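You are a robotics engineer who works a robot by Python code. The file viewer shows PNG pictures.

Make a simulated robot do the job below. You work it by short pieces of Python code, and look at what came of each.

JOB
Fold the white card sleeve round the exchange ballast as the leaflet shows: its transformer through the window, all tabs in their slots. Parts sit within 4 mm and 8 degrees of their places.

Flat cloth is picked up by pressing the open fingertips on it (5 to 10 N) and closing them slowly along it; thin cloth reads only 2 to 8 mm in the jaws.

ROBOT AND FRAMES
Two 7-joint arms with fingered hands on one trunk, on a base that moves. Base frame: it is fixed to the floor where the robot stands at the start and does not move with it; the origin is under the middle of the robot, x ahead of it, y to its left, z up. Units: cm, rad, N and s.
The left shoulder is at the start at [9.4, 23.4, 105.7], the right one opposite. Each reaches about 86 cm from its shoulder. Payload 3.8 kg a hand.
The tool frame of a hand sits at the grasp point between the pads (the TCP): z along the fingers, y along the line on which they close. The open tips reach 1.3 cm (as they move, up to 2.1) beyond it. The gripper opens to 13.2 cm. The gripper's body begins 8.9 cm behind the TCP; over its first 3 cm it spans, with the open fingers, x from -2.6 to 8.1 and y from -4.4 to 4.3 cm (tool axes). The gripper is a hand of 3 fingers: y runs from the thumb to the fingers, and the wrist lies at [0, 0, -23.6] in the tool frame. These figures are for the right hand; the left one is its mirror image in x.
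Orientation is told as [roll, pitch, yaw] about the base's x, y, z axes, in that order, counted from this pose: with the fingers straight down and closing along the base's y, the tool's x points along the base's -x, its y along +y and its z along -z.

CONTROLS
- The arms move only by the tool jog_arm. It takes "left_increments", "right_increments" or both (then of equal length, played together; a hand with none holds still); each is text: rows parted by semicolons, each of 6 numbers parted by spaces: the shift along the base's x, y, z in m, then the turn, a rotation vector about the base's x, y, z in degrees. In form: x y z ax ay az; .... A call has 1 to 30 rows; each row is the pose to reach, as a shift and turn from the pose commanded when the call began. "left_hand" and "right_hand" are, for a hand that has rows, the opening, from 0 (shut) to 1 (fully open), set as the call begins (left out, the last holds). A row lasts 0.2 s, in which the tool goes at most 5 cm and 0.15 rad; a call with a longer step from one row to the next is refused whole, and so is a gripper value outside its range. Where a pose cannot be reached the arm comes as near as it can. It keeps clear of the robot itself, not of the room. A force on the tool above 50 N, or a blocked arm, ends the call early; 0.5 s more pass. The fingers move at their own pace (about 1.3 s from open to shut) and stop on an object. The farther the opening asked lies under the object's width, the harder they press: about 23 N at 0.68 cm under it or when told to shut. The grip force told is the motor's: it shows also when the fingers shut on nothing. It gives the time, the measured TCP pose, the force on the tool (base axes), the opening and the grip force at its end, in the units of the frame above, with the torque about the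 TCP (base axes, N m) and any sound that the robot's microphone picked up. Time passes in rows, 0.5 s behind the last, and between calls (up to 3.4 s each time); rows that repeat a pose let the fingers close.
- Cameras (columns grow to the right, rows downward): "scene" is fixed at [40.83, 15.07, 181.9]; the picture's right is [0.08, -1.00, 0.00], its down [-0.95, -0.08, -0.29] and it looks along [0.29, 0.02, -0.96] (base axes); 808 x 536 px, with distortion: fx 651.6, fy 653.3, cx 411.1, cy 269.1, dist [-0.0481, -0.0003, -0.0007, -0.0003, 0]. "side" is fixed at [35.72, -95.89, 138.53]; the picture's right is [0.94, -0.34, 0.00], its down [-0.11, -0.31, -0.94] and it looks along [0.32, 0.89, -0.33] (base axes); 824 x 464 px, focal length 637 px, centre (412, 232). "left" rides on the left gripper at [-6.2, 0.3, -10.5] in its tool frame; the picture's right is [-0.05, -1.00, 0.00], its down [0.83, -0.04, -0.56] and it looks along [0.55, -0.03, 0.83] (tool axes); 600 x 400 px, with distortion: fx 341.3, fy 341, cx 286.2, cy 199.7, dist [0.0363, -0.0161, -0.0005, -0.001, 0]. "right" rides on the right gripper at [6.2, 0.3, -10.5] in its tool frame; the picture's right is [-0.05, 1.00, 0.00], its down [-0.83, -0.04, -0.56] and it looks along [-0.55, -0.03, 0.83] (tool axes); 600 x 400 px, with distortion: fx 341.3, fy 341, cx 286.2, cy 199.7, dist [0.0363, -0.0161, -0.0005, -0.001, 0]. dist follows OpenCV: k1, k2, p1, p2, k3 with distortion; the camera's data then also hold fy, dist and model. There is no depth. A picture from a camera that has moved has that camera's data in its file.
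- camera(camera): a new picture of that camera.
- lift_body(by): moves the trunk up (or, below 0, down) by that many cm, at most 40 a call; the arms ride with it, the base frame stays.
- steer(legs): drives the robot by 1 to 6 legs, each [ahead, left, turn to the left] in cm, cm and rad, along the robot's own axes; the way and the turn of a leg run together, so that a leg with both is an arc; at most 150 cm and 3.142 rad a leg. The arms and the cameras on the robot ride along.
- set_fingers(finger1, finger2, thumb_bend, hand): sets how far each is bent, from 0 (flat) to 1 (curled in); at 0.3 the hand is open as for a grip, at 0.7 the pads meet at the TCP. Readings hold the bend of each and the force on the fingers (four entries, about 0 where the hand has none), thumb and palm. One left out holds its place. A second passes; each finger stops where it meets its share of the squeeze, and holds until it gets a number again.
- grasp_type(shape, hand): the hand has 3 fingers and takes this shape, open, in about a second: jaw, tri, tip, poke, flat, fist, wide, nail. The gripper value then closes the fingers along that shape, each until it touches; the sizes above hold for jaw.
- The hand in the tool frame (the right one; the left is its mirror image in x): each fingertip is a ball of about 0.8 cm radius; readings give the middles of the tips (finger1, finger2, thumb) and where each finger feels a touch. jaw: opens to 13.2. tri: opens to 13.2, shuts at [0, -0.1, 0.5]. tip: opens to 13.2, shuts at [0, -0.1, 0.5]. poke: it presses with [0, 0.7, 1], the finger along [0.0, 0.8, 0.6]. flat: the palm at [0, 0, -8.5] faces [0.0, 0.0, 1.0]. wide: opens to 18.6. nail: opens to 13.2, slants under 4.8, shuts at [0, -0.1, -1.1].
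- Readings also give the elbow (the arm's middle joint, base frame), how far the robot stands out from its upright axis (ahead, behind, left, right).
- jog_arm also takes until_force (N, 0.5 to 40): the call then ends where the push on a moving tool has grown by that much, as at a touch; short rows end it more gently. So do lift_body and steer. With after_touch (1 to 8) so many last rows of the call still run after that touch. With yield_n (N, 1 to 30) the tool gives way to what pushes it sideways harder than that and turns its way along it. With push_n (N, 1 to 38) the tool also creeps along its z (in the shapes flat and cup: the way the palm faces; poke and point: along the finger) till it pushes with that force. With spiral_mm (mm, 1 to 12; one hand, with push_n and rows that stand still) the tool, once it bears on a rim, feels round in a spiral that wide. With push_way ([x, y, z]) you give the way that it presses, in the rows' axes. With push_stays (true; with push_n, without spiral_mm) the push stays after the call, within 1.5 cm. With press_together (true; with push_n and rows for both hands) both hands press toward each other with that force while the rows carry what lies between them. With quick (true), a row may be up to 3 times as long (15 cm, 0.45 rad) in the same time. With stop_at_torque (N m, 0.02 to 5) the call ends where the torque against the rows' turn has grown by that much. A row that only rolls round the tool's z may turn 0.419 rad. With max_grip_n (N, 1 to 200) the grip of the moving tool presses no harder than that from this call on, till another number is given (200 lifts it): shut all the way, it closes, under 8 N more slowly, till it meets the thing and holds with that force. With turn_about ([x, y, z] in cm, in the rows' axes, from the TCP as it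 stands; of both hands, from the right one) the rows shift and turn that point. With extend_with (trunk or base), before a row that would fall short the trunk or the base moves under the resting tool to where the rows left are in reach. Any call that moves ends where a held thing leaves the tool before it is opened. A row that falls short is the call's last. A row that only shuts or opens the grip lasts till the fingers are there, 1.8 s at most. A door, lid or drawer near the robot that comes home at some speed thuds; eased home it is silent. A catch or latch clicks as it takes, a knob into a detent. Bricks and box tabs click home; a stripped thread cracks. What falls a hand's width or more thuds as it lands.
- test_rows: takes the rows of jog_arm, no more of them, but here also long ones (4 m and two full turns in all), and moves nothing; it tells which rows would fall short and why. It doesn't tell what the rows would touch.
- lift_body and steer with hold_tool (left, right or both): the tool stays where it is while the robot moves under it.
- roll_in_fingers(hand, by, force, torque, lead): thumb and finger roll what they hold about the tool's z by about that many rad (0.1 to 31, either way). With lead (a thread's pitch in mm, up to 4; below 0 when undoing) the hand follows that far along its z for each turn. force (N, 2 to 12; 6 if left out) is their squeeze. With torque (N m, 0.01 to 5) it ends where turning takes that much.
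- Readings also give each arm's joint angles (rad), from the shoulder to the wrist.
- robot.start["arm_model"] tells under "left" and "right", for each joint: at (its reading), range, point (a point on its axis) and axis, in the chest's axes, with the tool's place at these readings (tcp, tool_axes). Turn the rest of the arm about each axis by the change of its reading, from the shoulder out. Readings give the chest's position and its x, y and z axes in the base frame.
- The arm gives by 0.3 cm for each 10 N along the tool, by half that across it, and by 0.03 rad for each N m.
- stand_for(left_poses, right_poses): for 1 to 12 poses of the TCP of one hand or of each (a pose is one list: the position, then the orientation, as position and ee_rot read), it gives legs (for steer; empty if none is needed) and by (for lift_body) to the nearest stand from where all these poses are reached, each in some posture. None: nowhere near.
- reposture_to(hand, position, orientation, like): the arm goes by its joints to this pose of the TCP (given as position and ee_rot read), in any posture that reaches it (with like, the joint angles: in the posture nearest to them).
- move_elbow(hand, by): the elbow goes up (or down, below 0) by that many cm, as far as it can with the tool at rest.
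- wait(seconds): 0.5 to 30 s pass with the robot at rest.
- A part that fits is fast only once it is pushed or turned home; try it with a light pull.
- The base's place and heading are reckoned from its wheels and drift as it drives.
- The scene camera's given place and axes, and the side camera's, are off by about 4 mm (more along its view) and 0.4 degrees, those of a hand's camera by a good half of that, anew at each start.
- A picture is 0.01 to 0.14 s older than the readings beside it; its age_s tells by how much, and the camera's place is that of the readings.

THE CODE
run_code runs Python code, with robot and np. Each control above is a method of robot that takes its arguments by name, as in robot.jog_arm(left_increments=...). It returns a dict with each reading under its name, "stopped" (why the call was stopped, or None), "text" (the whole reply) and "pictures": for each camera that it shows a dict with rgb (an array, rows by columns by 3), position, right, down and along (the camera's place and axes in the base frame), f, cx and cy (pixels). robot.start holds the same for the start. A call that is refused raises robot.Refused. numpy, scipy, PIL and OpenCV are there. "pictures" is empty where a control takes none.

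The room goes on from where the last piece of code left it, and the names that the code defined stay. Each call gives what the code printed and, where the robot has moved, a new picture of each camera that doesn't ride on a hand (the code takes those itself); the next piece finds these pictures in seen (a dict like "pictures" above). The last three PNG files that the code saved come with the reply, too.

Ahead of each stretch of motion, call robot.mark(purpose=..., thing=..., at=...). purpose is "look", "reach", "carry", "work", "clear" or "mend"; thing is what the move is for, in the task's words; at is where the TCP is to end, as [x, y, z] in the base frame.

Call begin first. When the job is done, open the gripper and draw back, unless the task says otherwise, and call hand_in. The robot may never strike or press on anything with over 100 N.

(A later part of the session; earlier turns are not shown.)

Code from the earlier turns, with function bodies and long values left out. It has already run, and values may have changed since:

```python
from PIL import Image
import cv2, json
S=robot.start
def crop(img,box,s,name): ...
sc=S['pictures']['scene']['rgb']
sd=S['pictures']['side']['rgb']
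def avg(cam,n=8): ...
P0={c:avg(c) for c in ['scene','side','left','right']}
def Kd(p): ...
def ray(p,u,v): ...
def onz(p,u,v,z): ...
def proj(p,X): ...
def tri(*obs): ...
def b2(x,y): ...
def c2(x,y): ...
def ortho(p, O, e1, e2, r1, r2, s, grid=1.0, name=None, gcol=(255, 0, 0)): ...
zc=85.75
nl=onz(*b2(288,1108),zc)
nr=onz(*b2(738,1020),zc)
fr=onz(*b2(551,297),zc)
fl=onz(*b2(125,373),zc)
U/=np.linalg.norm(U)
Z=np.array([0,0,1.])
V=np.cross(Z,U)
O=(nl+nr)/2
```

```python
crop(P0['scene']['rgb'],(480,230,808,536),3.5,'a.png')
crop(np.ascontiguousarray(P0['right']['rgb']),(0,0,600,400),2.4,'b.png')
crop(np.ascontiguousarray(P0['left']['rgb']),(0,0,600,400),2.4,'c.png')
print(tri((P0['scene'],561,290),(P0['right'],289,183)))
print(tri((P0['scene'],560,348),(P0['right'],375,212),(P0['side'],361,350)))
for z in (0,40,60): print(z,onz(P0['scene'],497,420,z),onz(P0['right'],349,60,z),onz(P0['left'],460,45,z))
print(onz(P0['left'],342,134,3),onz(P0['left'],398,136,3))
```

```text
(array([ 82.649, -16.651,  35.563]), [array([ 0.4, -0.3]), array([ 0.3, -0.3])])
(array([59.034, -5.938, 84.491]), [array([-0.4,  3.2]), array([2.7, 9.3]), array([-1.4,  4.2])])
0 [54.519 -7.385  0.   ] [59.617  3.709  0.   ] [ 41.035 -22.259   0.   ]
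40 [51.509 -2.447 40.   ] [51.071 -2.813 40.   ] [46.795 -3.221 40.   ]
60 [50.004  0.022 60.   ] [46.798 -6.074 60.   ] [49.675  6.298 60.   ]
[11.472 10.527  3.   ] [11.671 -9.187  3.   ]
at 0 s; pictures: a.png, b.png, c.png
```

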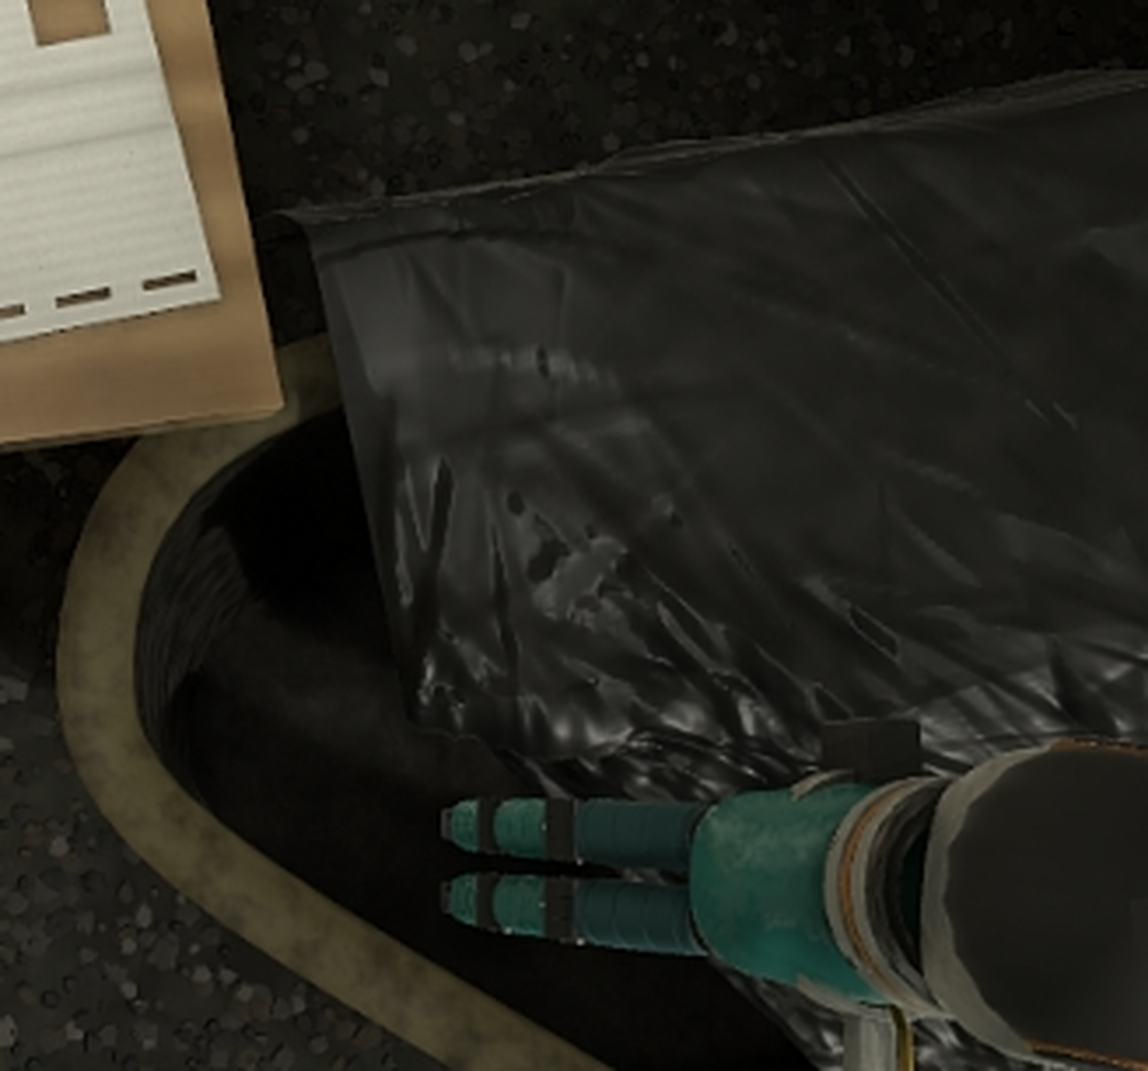

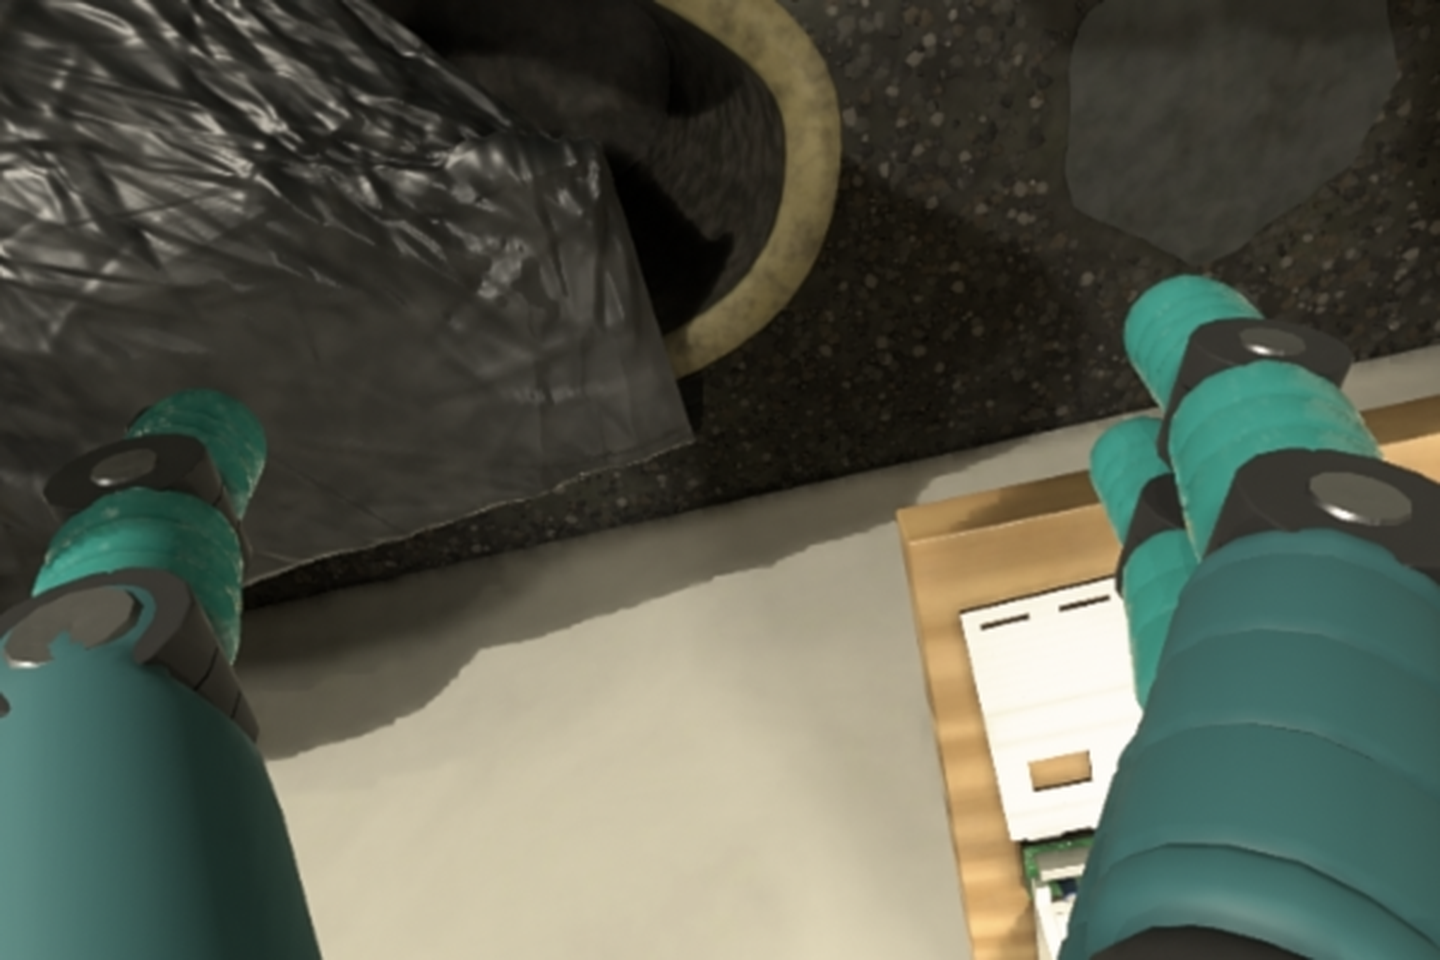

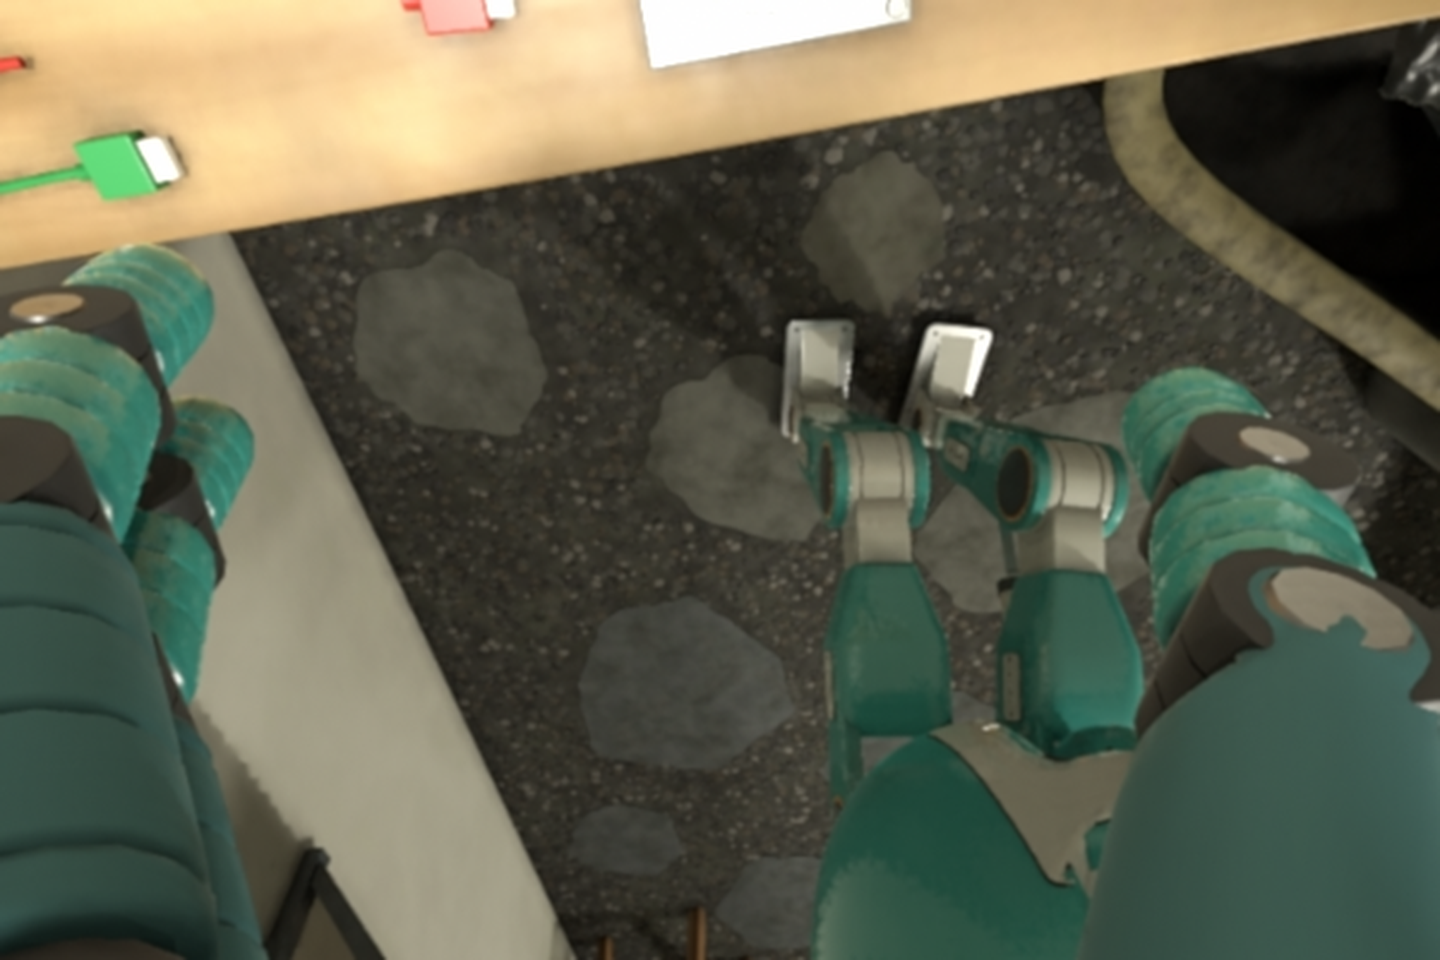

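```python
from scipy.spatial.transform import Rotation as Rot, Slerp
from scipy.optimize import least_squares
print([onz(P0['scene'],u,v,37)[:2].round(0).tolist() for u,v in [(575,327),(520,355),(497,420),(520,475),(580,512),(615,535)]])
print([onz(P0['left'],u/2.4,v/2.4,37)[:2].round(0).tolist() for u,v in [(1105,100),(1150,215),(1300,310),(1438,400)]])
print('knees',[onz(P0['left'],u/2.4,v/2.4,z).round(0).tolist() for u,v in [(875,432),(1080,445)] for z in (35,45)])
print('table edge',[onz(P0['scene'],u,v,85.6)[:2].round(1).tolist() for u,v in [(0,411),(300,377),(560,347),(504,60)]])
AM=S['arm_model']
R0=np.array([[-1,0,0],[0,1,0],[0,0,-1.]])
def rpy2R(r): return Rot.from_euler('xyz',r).as_matrix()@R0
def R2rpy(R): return Rot.from_matrix(R@R0.T).as_euler('xyz')
def rv(a,t):
    a=np.array(a,float);a=a/np.linalg.norm(a);Kx=np.array([[0,-a[2],a[1]],[a[2],0,-a[0]],[-a[1],a[0],0]])
    return np.eye(3)+np.sin(t)*Kx+(1-np.cos(t))*Kx@Kx
def fk(h,q,cp,cR,full=False):
    m=AM[h];R=np.eye(3);t=np.zeros(3);pts=[];axs=[]
    for i in range(7):
        p=np.array(m['point'][i]);pts.append(cp+cR@(R@p+t));axs.append(cR@R@np.array(m['axis'][i]))
        Ri=rv(m['axis'][i],q[i]-m['at'][i]);t=t+R@(p-Ri@p);R=R@Ri
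    P=cp+cR@(R@np.array(m['tcp'])+t);RR=cR@R@np.array(m['tool_axes']).T
    return (P,RR,np.array(pts),np.array(axs)) if full else (P,RR)
cp0=np.array(S['chest position']);cR0=np.array(S['chest axes']).T
for h in('left','right'): print(fk(h,S[h+'_joint angles'],cp0,cR0))
def ik(h,P,R,q0,cp,cR,it=40,mid=0.0):
    lo,hi=np.array(AM[h]['range']).T;q=np.array(q0,float)
    for k in range(it):
        p,r,pts,ax=fk(h,q,cp,cR,True)
        e=np.r_[(P-p)/30,Rot.from_matrix(R@r.T).as_rotvec()]
        J=np.vstack([np.cross(ax,p-pts).T/30,ax.T])
        m=np.minimum(q-lo,hi-q);W=np.diag(np.clip(m/0.3,0.03,1))
        Jp=W@J.T@np.linalg.inv(J@W@J.T+1e-3*np.eye(6))
        g=np.clip(0.35-(q-lo),0,1)-np.clip(0.35-(hi-q),0,1)
        dq=Jp@e+(np.eye(7)-Jp@J)@g*mid
        n=np.abs(dq).max()
        if n>0.3:dq*=0.3/n
        q=np.clip(q+dq,lo+1e-3,hi-1e-3)
        if np.linalg.norm(e)<1e-3 and n<3e-3:break
    p,r=fk(h,q,cp,cR)
    return q,np.linalg.norm(P-p),np.linalg.norm(Rot.from_matrix(R@r.T).as_rotvec())
```

```text
[[74.0, -20.0], [66.0, -7.0], [52.0, -3.0], [41.0, -8.0], [34.0, -21.0], [30.0, -29.0]]
[[47.0, -5.0], [37.0, -12.0], [29.0, -30.0], [20.0, -50.0]]
knees [[12.0, 9.0, 35.0], [17.0, 12.0, 45.0], [11.0, -15.0, 35.0], [17.0, -9.0, 45.0]]
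table edge [[43.0, 76.3], [51.9, 32.4], [59.5, -5.7], [108.4, 4.6]]
(array([ 51.529,  32.374, 104.885]), array([[-1.   ,  0.001, -0.   ],
       [ 0.001,  1.   ,  0.   ],
       [ 0.   ,  0.   , -1.   ]]))
(array([ 41.144, -15.433, 104.8  ]), array([[-1.   ,  0.002, -0.001],
       [ 0.002,  1.   , -0.001],
       [ 0.001, -0.001, -1.   ]]))
at 0 s; pictures: none, as the robot has not moved
```

```python
robot.mark(purpose="reach",thing="white card sleeve",at=list(S['right_position']))
r=robot.grasp_type(shape="tip",hand="right")
print(r['text'])
p=avg('right',3); crop(p['rgb'],(0,0,600,400),2,'a.png')
p=avg('scene',3); crop(p['rgb'],(580,400,808,536),5,'b.png')
```

```text
clock: 0.9
left_position: [51.63, 32.28, 104.8]
left_ee_rot: [-0.002, 0.0, -0.001]
left_force: [-0.2, 0.5, -0.4]
left_moment: [-0.01, 0.01, -0.01]
left_finger_gap: 13.18
left_grip_force: 0.0
left_shape: jaw
left_bend: [0.3, 0.3, 0.3]
left_finger forces: [0.1, 0.0, 0.0, 0.1, 0.0, 0.0]
left_fingertips: [[-1.17, 7.39, 0.46], [1.2, 7.34, 0.48], [-0.03, -7.45, 0.38]]
left_joint angles: [2.149, 1.424, -1.056, 1.534, -1.304, 2.011, -0.878]
left_elbow: [29.3, 47.02, 115.02]
right_position: [41.17, -15.41, 104.83]
right_ee_rot: [0.001, 0.0, -0.003]
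right_force: [0.8, 0.7, -0.4]
right_moment: [0.01, 0.01, -0.01]
right_finger_gap: 13.19
right_grip_force: 0.2
right_shape: tip
right_bend: [0.3, 0.3, 0.3]
right_finger forces: [0.0, 0.1, 0.1, 0.1, 0.1, 0.0]
right_fingertips: [[1.18, 7.4, 0.44], [-1.2, 7.43, 0.56], [0.01, -7.5, 0.44]]
right_joint angles: [2.145, 1.161, -0.84, 1.944, 2.04, -2.011, -0.138]
right_elbow: [34.86, -41.04, 114.94]
trunk travel left (down, up): [-35.0, 13.2]
robot x, y, heading: [-0.11, -0.06, 0.002]
stands out: [60.3, 28.0, 53.9, 48.4]
chest position: [4.65, 0.08, 104.88]
chest axes: [[0.874, 0.0, -0.4859], [0.0, 1.0, 0.0], [0.4859, 0.0, 0.874]]
at 1 s; pictures: scene, side, a.png, b.png
```

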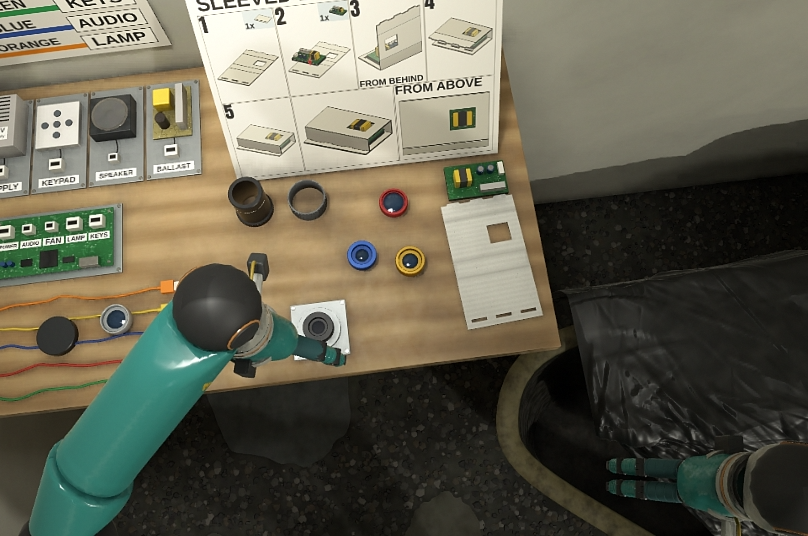

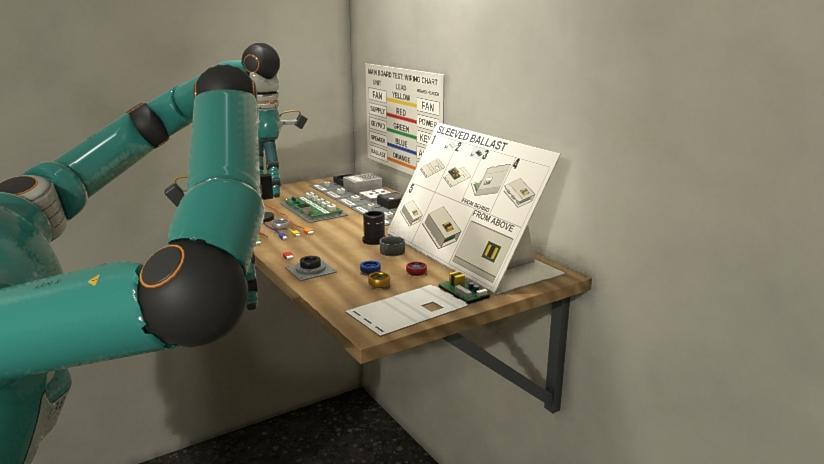

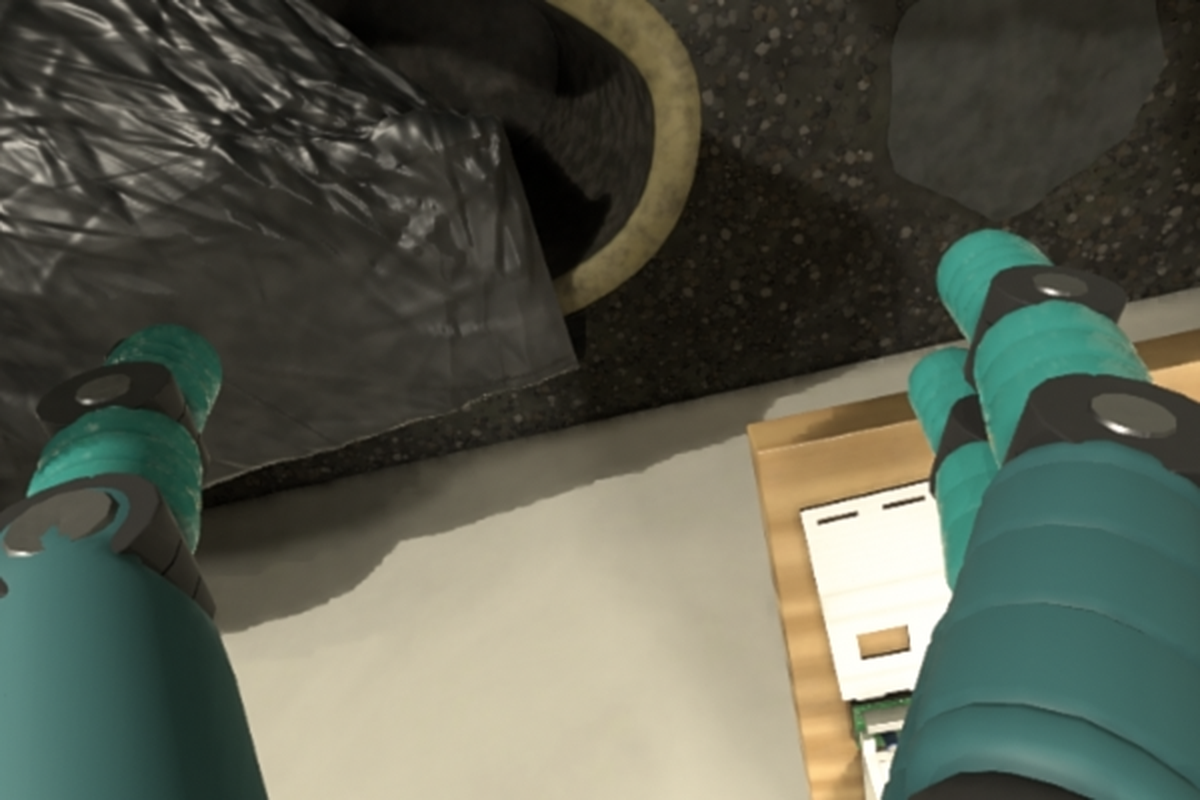

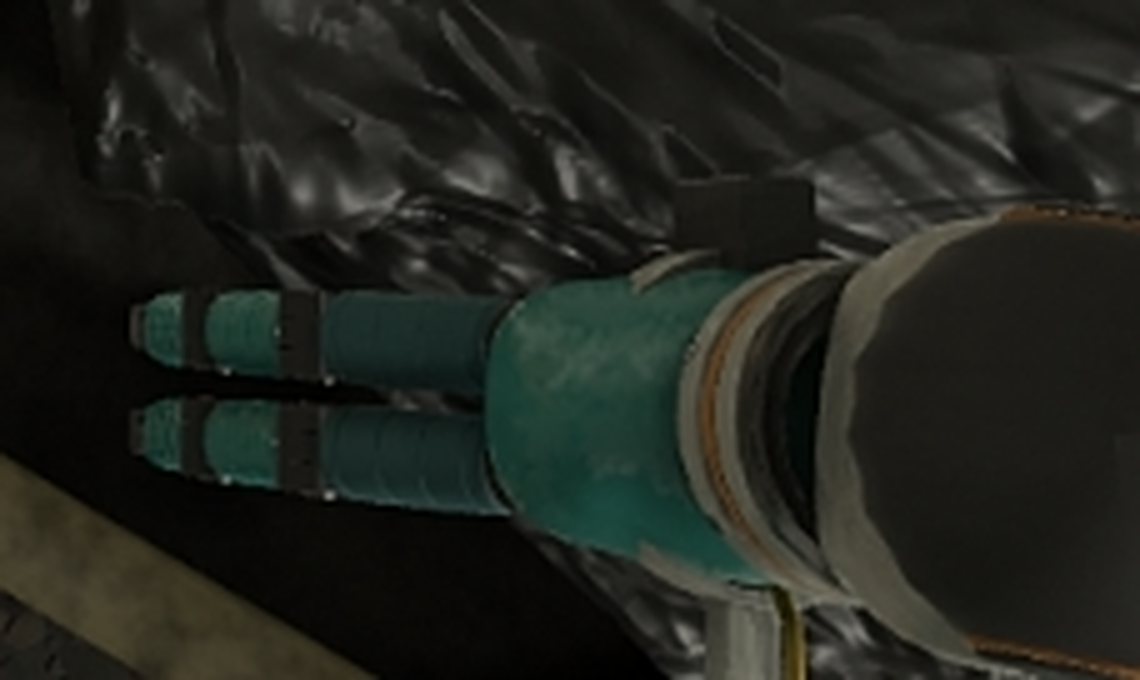

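```python
ZT=85.6; ZC=85.8
O=np.array([62.4,2.65,ZC]); W=-V
def C(u,w,z,O_=None): return (O if O_ is None else O_)+u*U+w*W+z*Z
def Ryz(y,z):
    z=np.array(z,float);z/=np.linalg.norm(z);y=np.array(y,float);y=y-z*(y@z);y/=np.linalg.norm(y);return np.column_stack([np.cross(y,z),y,z])
def foldpose(t1,t2,d=4.6,w=5.4+4.9):
    t1=np.radians(t1);t2=np.radians(t2);a=t1+t2
    u=8+2.65*np.cos(t1)+d*np.cos(a);z=2.65*np.sin(t1)+d*np.sin(a)
    n=-np.sin(a)*U+np.cos(a)*Z
    return C(u,w+0.45,z),Ryz(-n,V)
def lippose(tilt,w,u=0.5,z=0.8):
    t=np.radians(tilt);R=Ryz(np.cos(t)*U+np.sin(t)*Z,np.sin(t)*U-np.cos(t)*Z)
    return C(u,w,z)-R@np.array([0,7.4,0.5]),R
def interp(a,b,n,long=False):
    v=Rot.from_matrix(b[1]@a[1].T).as_rotvec()
    if long: v=v*(1-2*np.pi/np.linalg.norm(v))
    return [(a[0]+(b[0]-a[0])*s,Rot.from_rotvec(v*s).as_matrix()@a[1]) for s in np.linspace(0,1,n+1)[1:]]
def yawR(d): return rpy2R([0,0,np.radians(d)])
def track(h,path,q,cp,cR):
    lo,hi=np.array(AM[h]['range']).T;out=[]
    for P,R in path:
        q,e,er=ik(h,P,R,q,cp,cR,it=25,mid=0.3);out.append((q,e,er,np.minimum(q-lo,hi-q).min()))
    return out
def chest(st):
    Rz=rv([0,0,1],np.radians(st[2]));return Rz@cp0+[st[0],st[1],0],Rz@cR0,Rz
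hd=15.7
for st in [(22,8,0),(24,4,0),(22,0,10),(24,12,-15),(20,4,5)]:
    cp,cR,Rz=chest(st);print('stand',st)
    for name,ys in [('L +106>-74',(106,-74)),('L 106>286',(106,286)),('L -74>-254',(-74,-254)),('L -74>106',(-74,106)),('L -164>16',(-164,16))]:
        q=np.array(S['left_joint angles']);a=fk('left',q,cp,cR)
        pk=C(23.9,-1.3,2.2);pl=C(4.55,2.3,2.4)
        path=[(a[0]+(pk+[0,0,8]-a[0])*s,yawR(st[2]+(ys[0]-st[2])*s)) for s in np.linspace(0,1,9)[1:]]+[(pk,yawR(ys[0]))]
        path+=[(pk+(pl-pk)*s+[0,0,4*np.sin(np.pi*s)],yawR(ys[0]+(ys[1]-ys[0])*s)) for s in np.linspace(0,1,11)[1:]]
        o=track('left',path,q,cp,cR);print(name,'err %.2f %.2f'%(max(x[1] for x in o[6:]),max(x[2] for x in o[6:])),o[8][0].round(2),o[-1][0].round(2))
    q=np.array(S['right_joint angles']);a=fk('right',q,cp,cR);b=foldpose(0,0)
    path=interp(a,b,12)+[foldpose(t,0) for t in range(15,91,15)]+[foldpose(90,t) for t in range(15,91,15)]
    o=track('right',path,q,cp,cR);print('R err %.2f %.2f'%(max(x[1] for x in o),max(x[2] for x in o)),o[11][0].round(2),o[17][0].round(2),o[-1][0].round(2))
```

```text
stand (22, 8, 0)
L +106>-74 err 0.00 0.00 [ 2.38  0.54 -1.87  0.94 -1.01  1.4   1.06] [ 2.33  0.59 -1.51  1.62 -1.28  1.44 -1.37]
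L 106>286 err 20.04 0.76 [ 2.38  0.54 -1.87  0.94 -1.01  1.4   1.06] [ 2.97  0.03 -2.56  1.83  0.8   0.86  3.  ]
L -74>-254 err 2.10 1.46 [ 2.28  0.56 -1.63  0.94 -1.22  1.5  -2.03] [ 1.91  0.5  -0.94  1.67 -1.65  1.9  -3.  ]
L -74>106 err 0.00 0.00 [ 2.28  0.56 -1.63  0.94 -1.22  1.5  -2.03] [ 2.66  0.54 -1.95  1.61 -0.92  1.11  1.6 ]
L -164>16 err 1.85 0.59 [ 2.15  0.63 -1.37  1.03 -1.44  1.6  -3.  ] [ 2.25  0.58 -1.4   1.62 -1.36  1.52  0.23]
R err 1.57 0.09 [ 1.37  0.75 -0.58  0.8   2.54 -1.67  1.48] [ 1.09  0.83 -0.17  1.38  2.41 -1.57  0.29] [ 0.89  0.66  0.08  1.51  2.21 -1.7  -1.22]
stand (24, 4, 0)
L +106>-74 err 0.00 0.00 [ 2.41  0.71 -1.89  1.18 -1.03  1.33  1.12] [ 2.33  0.72 -1.51  1.81 -1.29  1.41 -1.31]
L 106>286 err 19.89 0.75 [ 2.41  0.71 -1.89  1.18 -1.03  1.33  1.12] [ 2.97  0.12 -2.56  1.98  0.76  0.8   3.  ]
L -74>-254 err 1.44 1.33 [ 2.28  0.73 -1.64  1.18 -1.23  1.46 -1.96] [ 1.96  0.61 -1.04  1.87 -1.57  1.81 -3.  ]
L -74>106 err 0.00 0.00 [ 2.28  0.73 -1.64  1.18 -1.23  1.46 -1.96] [ 2.65  0.67 -1.93  1.8  -1.    1.1   1.68]
L -164>16 err 1.62 0.53 [ 2.11  0.77 -1.34  1.24 -1.45  1.61 -3.  ] [ 2.25  0.71 -1.41  1.8  -1.34  1.5   0.28]
R err 0.11 0.01 [ 1.3   0.76 -0.58  1.02  2.54 -1.51  1.53] [ 1.05  0.78 -0.17  1.52  2.36 -1.46  0.35] [ 0.86  0.54  0.11  1.65  2.11 -1.67 -1.13]
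stand (22, 0, 10)
L +106>-74 err 0.00 0.00 [ 2.35  0.41 -1.84  0.74 -1.01  1.46  0.84] [ 2.33  0.6  -1.5   1.64 -1.28  1.44 -1.53]
L 106>286 err 18.11 0.67 [ 2.35  0.41 -1.84  0.74 -1.01  1.46  0.84] [ 2.97  0.03 -2.56  1.79  0.69  0.85  3.  ]
L -74>-254 err 1.93 1.61 [ 2.28  0.42 -1.61  0.74 -1.23  1.54 -2.26] [ 1.91  0.51 -0.95  1.7  -1.64  1.89 -3.  ]
L -74>106 err 0.00 0.00 [ 2.28  0.42 -1.61  0.74 -1.23  1.54 -2.26] [ 2.66  0.54 -1.94  1.63 -0.93  1.11  1.44]
L -164>16 err 2.36 0.79 [ 2.17  0.54 -1.37  0.91 -1.44  1.6  -3.  ] [ 2.25  0.59 -1.39  1.64 -1.36  1.52  0.07]
R err 0.03 0.00 [ 1.13  0.88 -0.44  1.16  2.54 -1.41  1.56] [ 0.89  0.84 -0.02  1.63  2.33 -1.38  0.38] [ 0.74  0.54  0.25  1.75  2.08 -1.61 -1.09]
stand (24, 12, -15)
L +106>-74 err 0.00 0.00 [ 2.44  0.93 -1.96  1.4  -1.06  1.29  1.34] [ 2.33  0.82 -1.55  1.85 -1.27  1.39 -1.12]
L 106>286 err 22.33 0.89 [ 2.44  0.93 -1.96  1.4  -1.06  1.29  1.34] [ 2.97  0.21 -2.56  2.08  0.82  0.78  3.  ]
L -74>-254 err 1.26 1.14 [ 2.29  0.96 -1.7   1.4  -1.22  1.41 -1.74] [ 1.91  0.7  -1.    1.9  -1.57  1.83 -3.  ]
L -74>106 err 0.00 0.00 [ 2.29  0.96 -1.7   1.4  -1.22  1.41 -1.74] [ 2.65  0.77 -1.96  1.85 -1.02  1.09  1.88]
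L -164>16 err 0.40 0.26 [ 1.94  0.92 -1.09  1.42 -1.58  1.74 -3.  ] [ 2.22  0.82 -1.41  1.85 -1.35  1.5   0.48]
R err 4.38 0.27 [ 1.7   0.42 -0.85  0.26  2.58 -1.91  1.31] [ 1.41  0.7  -0.53  1.09  2.51 -1.67  0.14] [ 1.19  0.67 -0.35  1.25  2.37 -1.71 -1.39]
stand (20, 4, 5)
L +106>-74 err 0.00 0.00 [ 2.33  0.39 -1.85  0.64 -1.    1.48  0.85] [ 2.33  0.58 -1.52  1.55 -1.27  1.44 -1.51]
L 106>286 err 19.16 0.73 [ 2.33  0.39 -1.85  0.64 -1.    1.48  0.85] [ 2.97  0.03 -2.56  1.75  0.72  0.87  3.  ]
L -74>-254 err 2.84 1.62 [ 2.27  0.4  -1.63  0.64 -1.21  1.55 -2.25] [ 1.9   0.51 -0.93  1.61 -1.66  1.91 -3.  ]
L -74>106 err 0.00 0.00 [ 2.27  0.4  -1.63  0.64 -1.21  1.55 -2.25] [ 2.66  0.52 -1.98  1.55 -0.89  1.12  1.46]
L -164>16 err 2.18 0.74 [ 2.17  0.53 -1.38  0.85 -1.44  1.59 -3.  ] [ 2.24  0.57 -1.39  1.55 -1.37  1.54  0.09]
R err 1.16 0.07 [ 1.32  0.78 -0.53  0.85  2.53 -1.6   1.49] [ 1.05  0.84 -0.13  1.42  2.39 -1.5   0.3 ] [ 0.87  0.6   0.17  1.55  2.13 -1.68 -1.17]
at 1 s; pictures: none, as the robot has not moved
```

```python
st=(23,7.3,5);cp,cR,Rz=chest(st)
q=np.array(S['left_joint angles']);a=fk('left',q,cp,cR)
pk=C(23.9,-1.3,2.2);pl=C(4.55,2.3,2.4)
path=[(a[0]+(pk+[0,0,8]-a[0])*s,yawR(5+(109-5)*s)) for s in np.linspace(0,1,9)[1:]]+[(pk,yawR(109))]
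o=track('left',path,q,cp,cR);print([round(x[1],2) for x in o],o[-1][0])
q=np.array(S['right_joint angles']);a=fk('right',q,cp,cR);b=foldpose(0,0)
o=track('right',interp(a,b,12),q,cp,cR);print([round(x[1],2) for x in o],o[-1][0])
def show(r,hands=('left','right')):
    print('t',r['clock'],'stopped',r['stopped'])
    for h in hands:
        print(h,'pos',r[h+'_position'],'rot',r[h+'_ee_rot'],'F',r[h+'_force'],'M',r[h+'_moment'],'gap',r[h+'_finger_gap'],'grip',r[h+'_grip_force'])
        print('   tips',r[h+'_fingertips'],'ff',r[h+'_finger forces'],'q',r[h+'_joint angles'])
    keys=set(k for k in S.keys())
    for l in r['text'].split('\n'):
        if l.split(':')[0] not in keys: print('  >',l)
robot.mark(purpose="reach",thing="exchange ballast",at=[71.6,43.9,104.8])
r=robot.steer(legs=[[23.3,6.3,0.087]]);last=r
show(r);print(r['robot x, y, heading'],r['chest position'],r['chest axes'])
```

```text
[np.float64(0.0), np.float64(0.0), np.float64(0.0), np.float64(0.0), np.float64(0.0), np.float64(0.0), np.float64(0.0), np.float64(0.0), np.float64(0.0)] [ 2.383  0.423 -1.848  0.844 -0.997  1.421  1.063]
[np.float64(0.0), np.float64(0.0), np.float64(0.0), np.float64(0.0), np.float64(0.01), np.float64(0.03), np.float64(0.14), np.float64(0.15), np.float64(0.04), np.float64(0.01), np.float64(0.0), np.float64(0.0)] [ 1.179  0.869 -0.439  1.038  2.534 -1.581  1.538]
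t 3.0 stopped None
left pos [72.11, 43.64, 104.86] rot [0.001, -0.001, 0.082] F [-0.8, -0.6, -0.6] M [0.01, 0.01, 0.03] gap 13.18 grip 0.2
   tips [[-1.17, 7.39, 0.46], [1.2, 7.34, 0.48], [-0.03, -7.45, 0.38]] ff [0.1, 0.0, 0.0, 0.0, 0.0, 0.0] q [2.149, 1.424, -1.056, 1.534, -1.304, 2.011, -0.878]
right pos [65.77, -4.56, 104.89] rot [-0.001, 0.001, 0.081] F [0.0, 0.0, -0.7] M [0.0, 0.01, 0.05] gap 13.19 grip 0.1
   tips [[1.18, 7.4, 0.44], [-1.2, 7.43, 0.56], [0.01, -7.5, 0.44]] ff [0.0, 0.0, 0.1, 0.0, 0.0, 0.1] q [2.145, 1.161, -0.84, 1.944, 2.04, -2.011, -0.138]
[23.51, 7.69, 0.079] [27.93, 7.78, 104.85] [[0.8709, 0.071, -0.4864], [-0.0813, 0.9967, 0.0], [0.4847, 0.0395, 0.8738]]
at 3 s; pictures: scene, side
```

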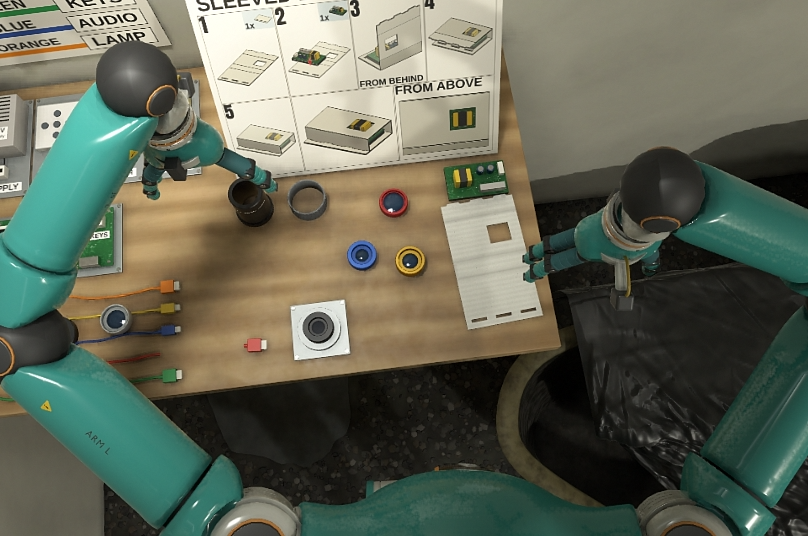

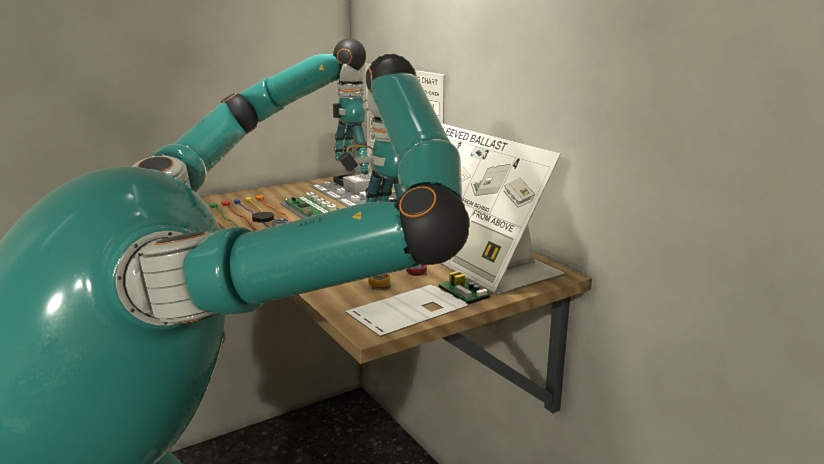

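```python
P1={c:avg(c,5) for c in ['scene','side','left','right']}
crop(P1['right']['rgb'],(0,0,600,400),2.4,'a.png')
crop(P1['left']['rgb'],(0,0,600,400),2.0,'b.png')
ortho(P1['right'],O,U,W,(-6,31),(-10,10),40,name='c.png')
print(P1['right']['position'])
```

```text
[ 59.42  -4.87 115.26]
at 3 s; pictures: a.png, b.png, c.png
```

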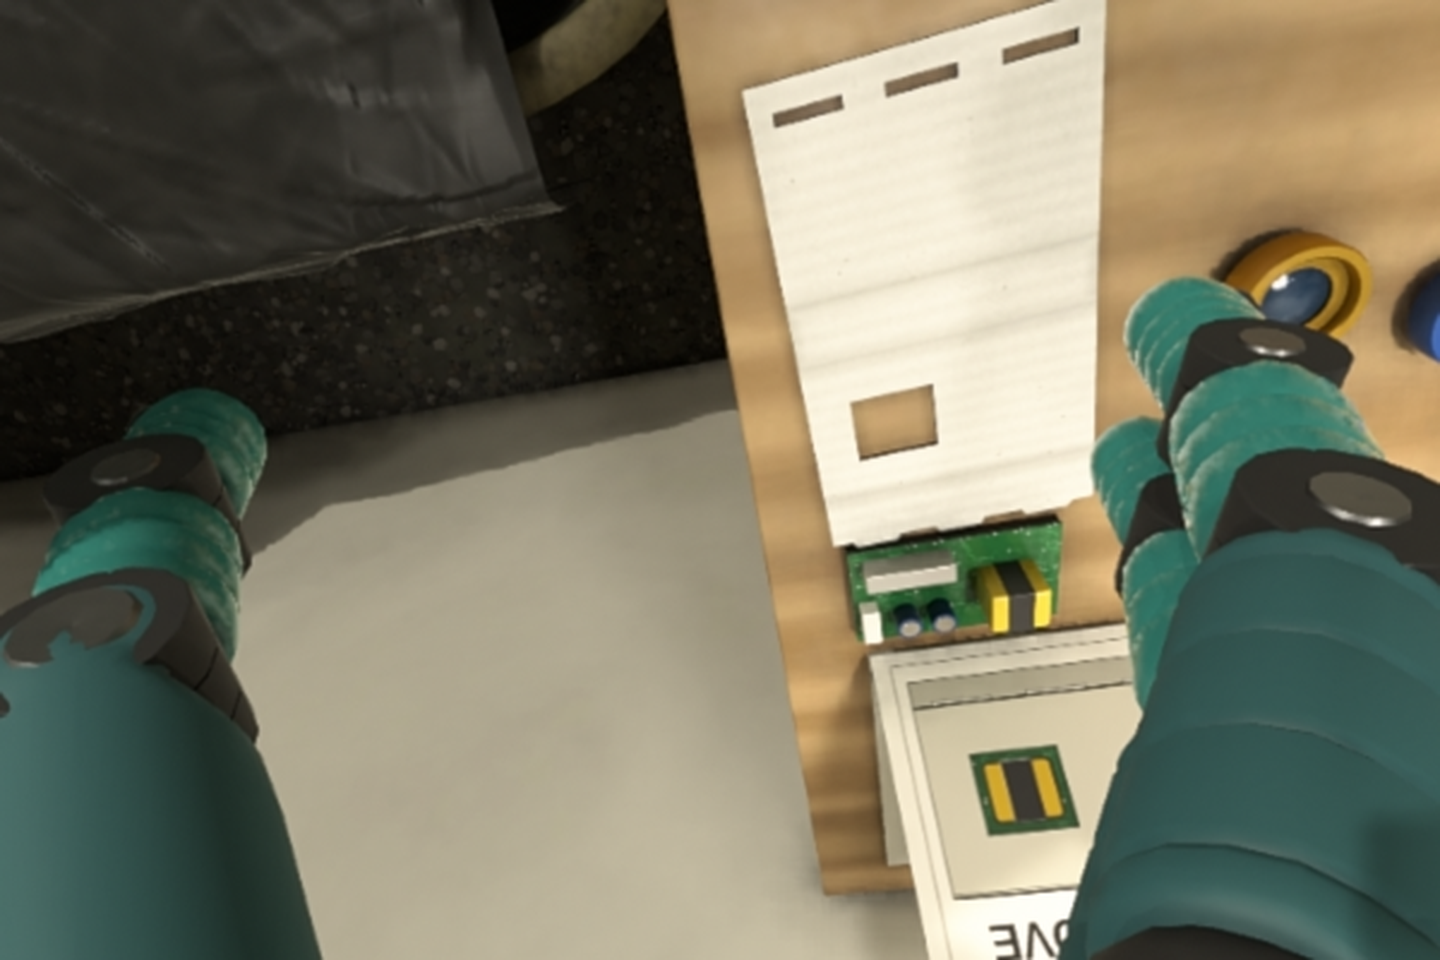

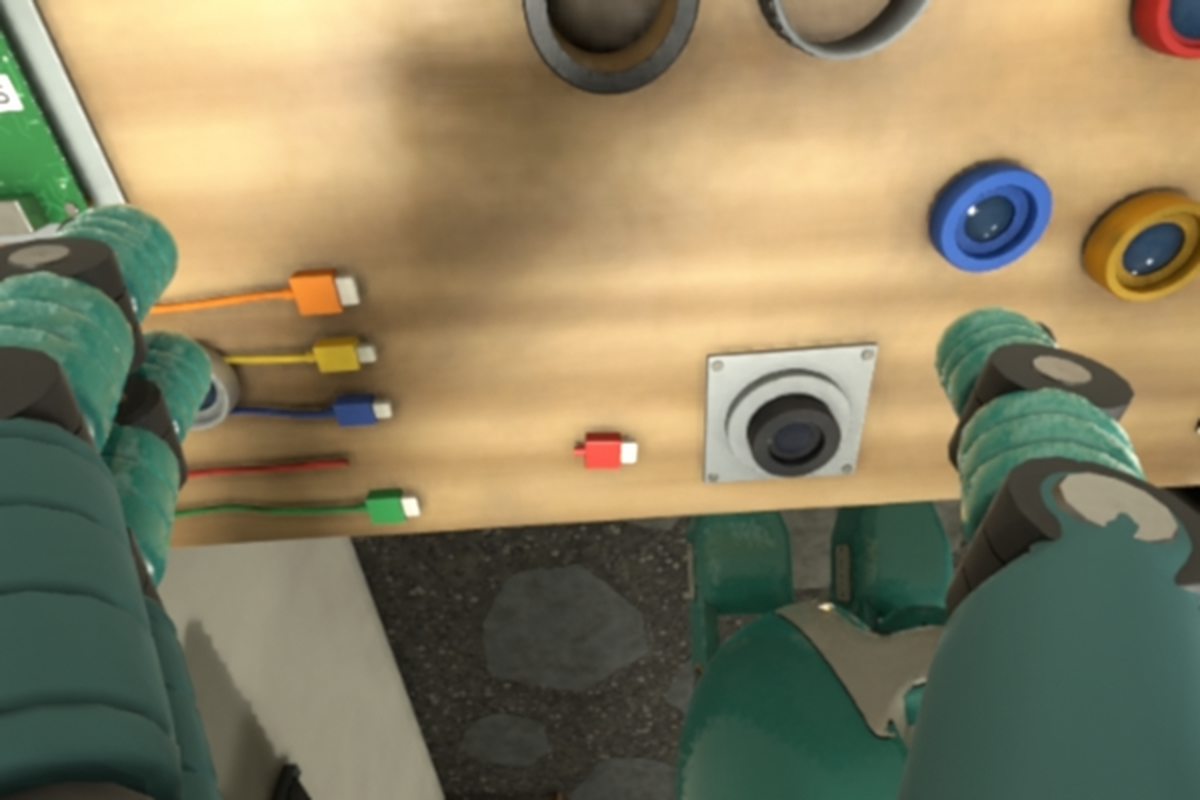

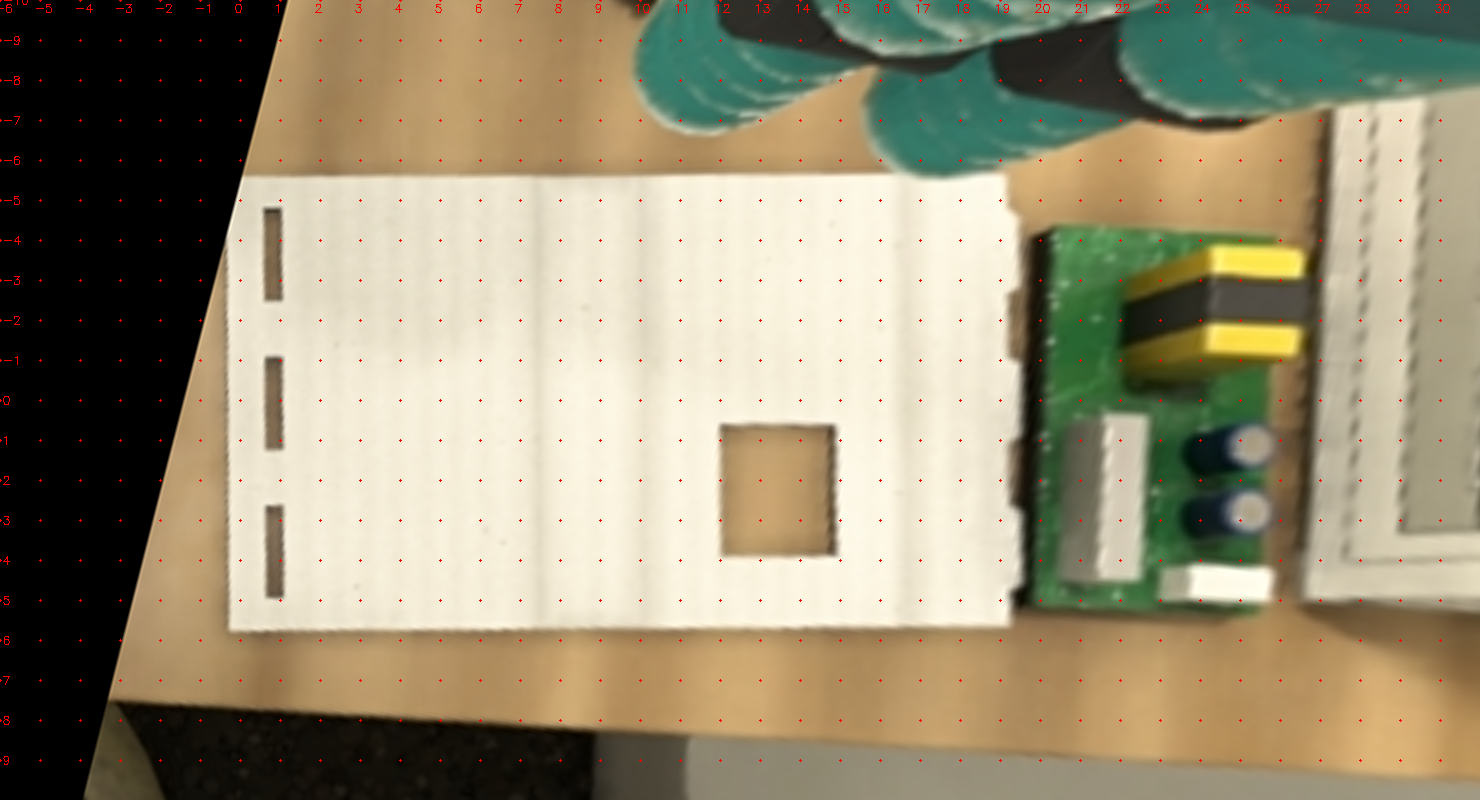

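```python
def pose(r,h): return np.array(r[h+'_position'],float),rpy2R(r[h+'_ee_rot'])
CMD={h:pose(last,h) for h in('left','right')}
def ease(n,a=0.25):
    t=np.linspace(0,1,2001);v=np.minimum(1,np.minimum(t,1-t)/a);s=np.cumsum(v);s=(s-s[0])/(s[-1]-s[0]);return np.interp(np.arange(1,n+1)/n,t,s)
def line(a,b,n,a_=0.25,rotvec=None,bulge=None):
    v=Rot.from_matrix(b[1]@a[1].T).as_rotvec() if rotvec is None else np.array(rotvec)
    bl=np.zeros(3) if bulge is None else np.array(bulge,float)
    return [(a[0]+(b[0]-a[0])*s+bl*np.sin(np.pi*s),Rot.from_rotvec(v*s).as_matrix()@a[1]) for s in (ease(n,a_) if a_ else np.arange(1,n+1)/n)]
def rows(h,path):
    P0_,R0_=CMD[h];out=[];prev=np.zeros(3)
    for P,R in path:
        v=Rot.from_matrix(R@R0_.T).as_rotvec();n=np.linalg.norm(v)
        if n>1e-6:
            v2=v*(1-2*np.pi/n)
            if np.linalg.norm(v2-prev)<np.linalg.norm(v-prev): v=v2
        prev=v
        out.append(' '.join(['%.5f'%x for x in (P-P0_)/100]+['%.3f'%x for x in np.degrees(v)]))
    return '; '.join(out)
def args(L,Rr):
    kw={}
    if L is not None and Rr is not None:
        n=max(len(L),len(Rr));L=L+[L[-1]]*(n-len(L));Rr=Rr+[Rr[-1]]*(n-len(Rr))
    if L is not None: kw['left_increments']=rows('left',L)
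    if Rr is not None: kw['right_increments']=rows('right',Rr)
    return kw
def test(L=None,Rr=None): print(robot.test_rows(**args(L,Rr))['text'])
def go(L=None,Rr=None,quiet=False,**kw):
    global last
    r=robot.jog_arm(**args(L,Rr),**kw);last=r
    for h,p in(('left',L),('right',Rr)):
        if p is None: continue
        m=pose(r,h);e=m[0]-p[-1][0];er=Rot.from_matrix(m[1]@p[-1][1].T).as_rotvec()
        if r['stopped'] or 'push_n' in kw or np.linalg.norm(e)>1.0: CMD[h]=m
        else: CMD[h]=p[-1]
        if not quiet: print(h,'err',e,np.degrees(er))
    if not quiet: show(r,[h for h,p in(('left',L),('right',Rr)) if p is not None])
    return r
ZC=84.6;O=np.array([62.3,2.6,ZC])
ortho(P1['right'],O,U,W,(-6,31),(-10,10),40,name='c.png')
pre=(C(23.9,-1.3,2.2+8),yawR(102.1))
Lp=line(CMD['left'],pre,26,bulge=[-2,0,3])
fp=foldpose(0,0);wait=(fp[0]+5*W+7*Z,fp[1])
Rp=line(CMD['right'],wait,28,a_=0.2,bulge=[-3,-5,1])
print(Rot.from_matrix(wait[1]@CMD['right'][1].T).as_rotvec(),[ (p.round(0).tolist(),R[:,2].round(1).tolist()) for p,R in Rp[::5]])
test(Lp,Rp)
```

```text
[-0.377  2.095 -2.12 ] [([66.0, -5.0, 105.0], [-0.0, -0.0, -1.0]), ([67.0, -7.0, 103.0], [-0.3, -0.0, -1.0]), ([69.0, -11.0, 101.0], [-0.7, 0.2, -0.7]), ([72.0, -12.0, 98.0], [-0.8, 0.5, -0.4]), ([77.0, -10.0, 95.0], [-0.6, 0.8, -0.1]), ([81.0, -9.0, 92.0], [-0.3, 1.0, -0.0])]
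right hand would fall short: row 15, 16, 17, 18, 19, 20, 21, 22, 23, 24 (row 15: joint 5, 6 at its end (1 is at the shoulder); short by 0.9 cm and 0.122 rad; another posture of the arm reaches the last pose; with extend_with the robot looks for a place from which the rows are in reach)
left fingertips at the last pose, as now bent (base frame): [[77.4, 10.0, 94.3], [77.9, 7.7, 94.3], [92.2, 12.0, 94.4]]
right fingertips at the last pose, as now bent (base frame): [[82.0, -7.7, 84.2], [79.7, -8.4, 84.2], [80.9, -8.1, 99.1]]
at 3 s; pictures: scene, side, c.png
```

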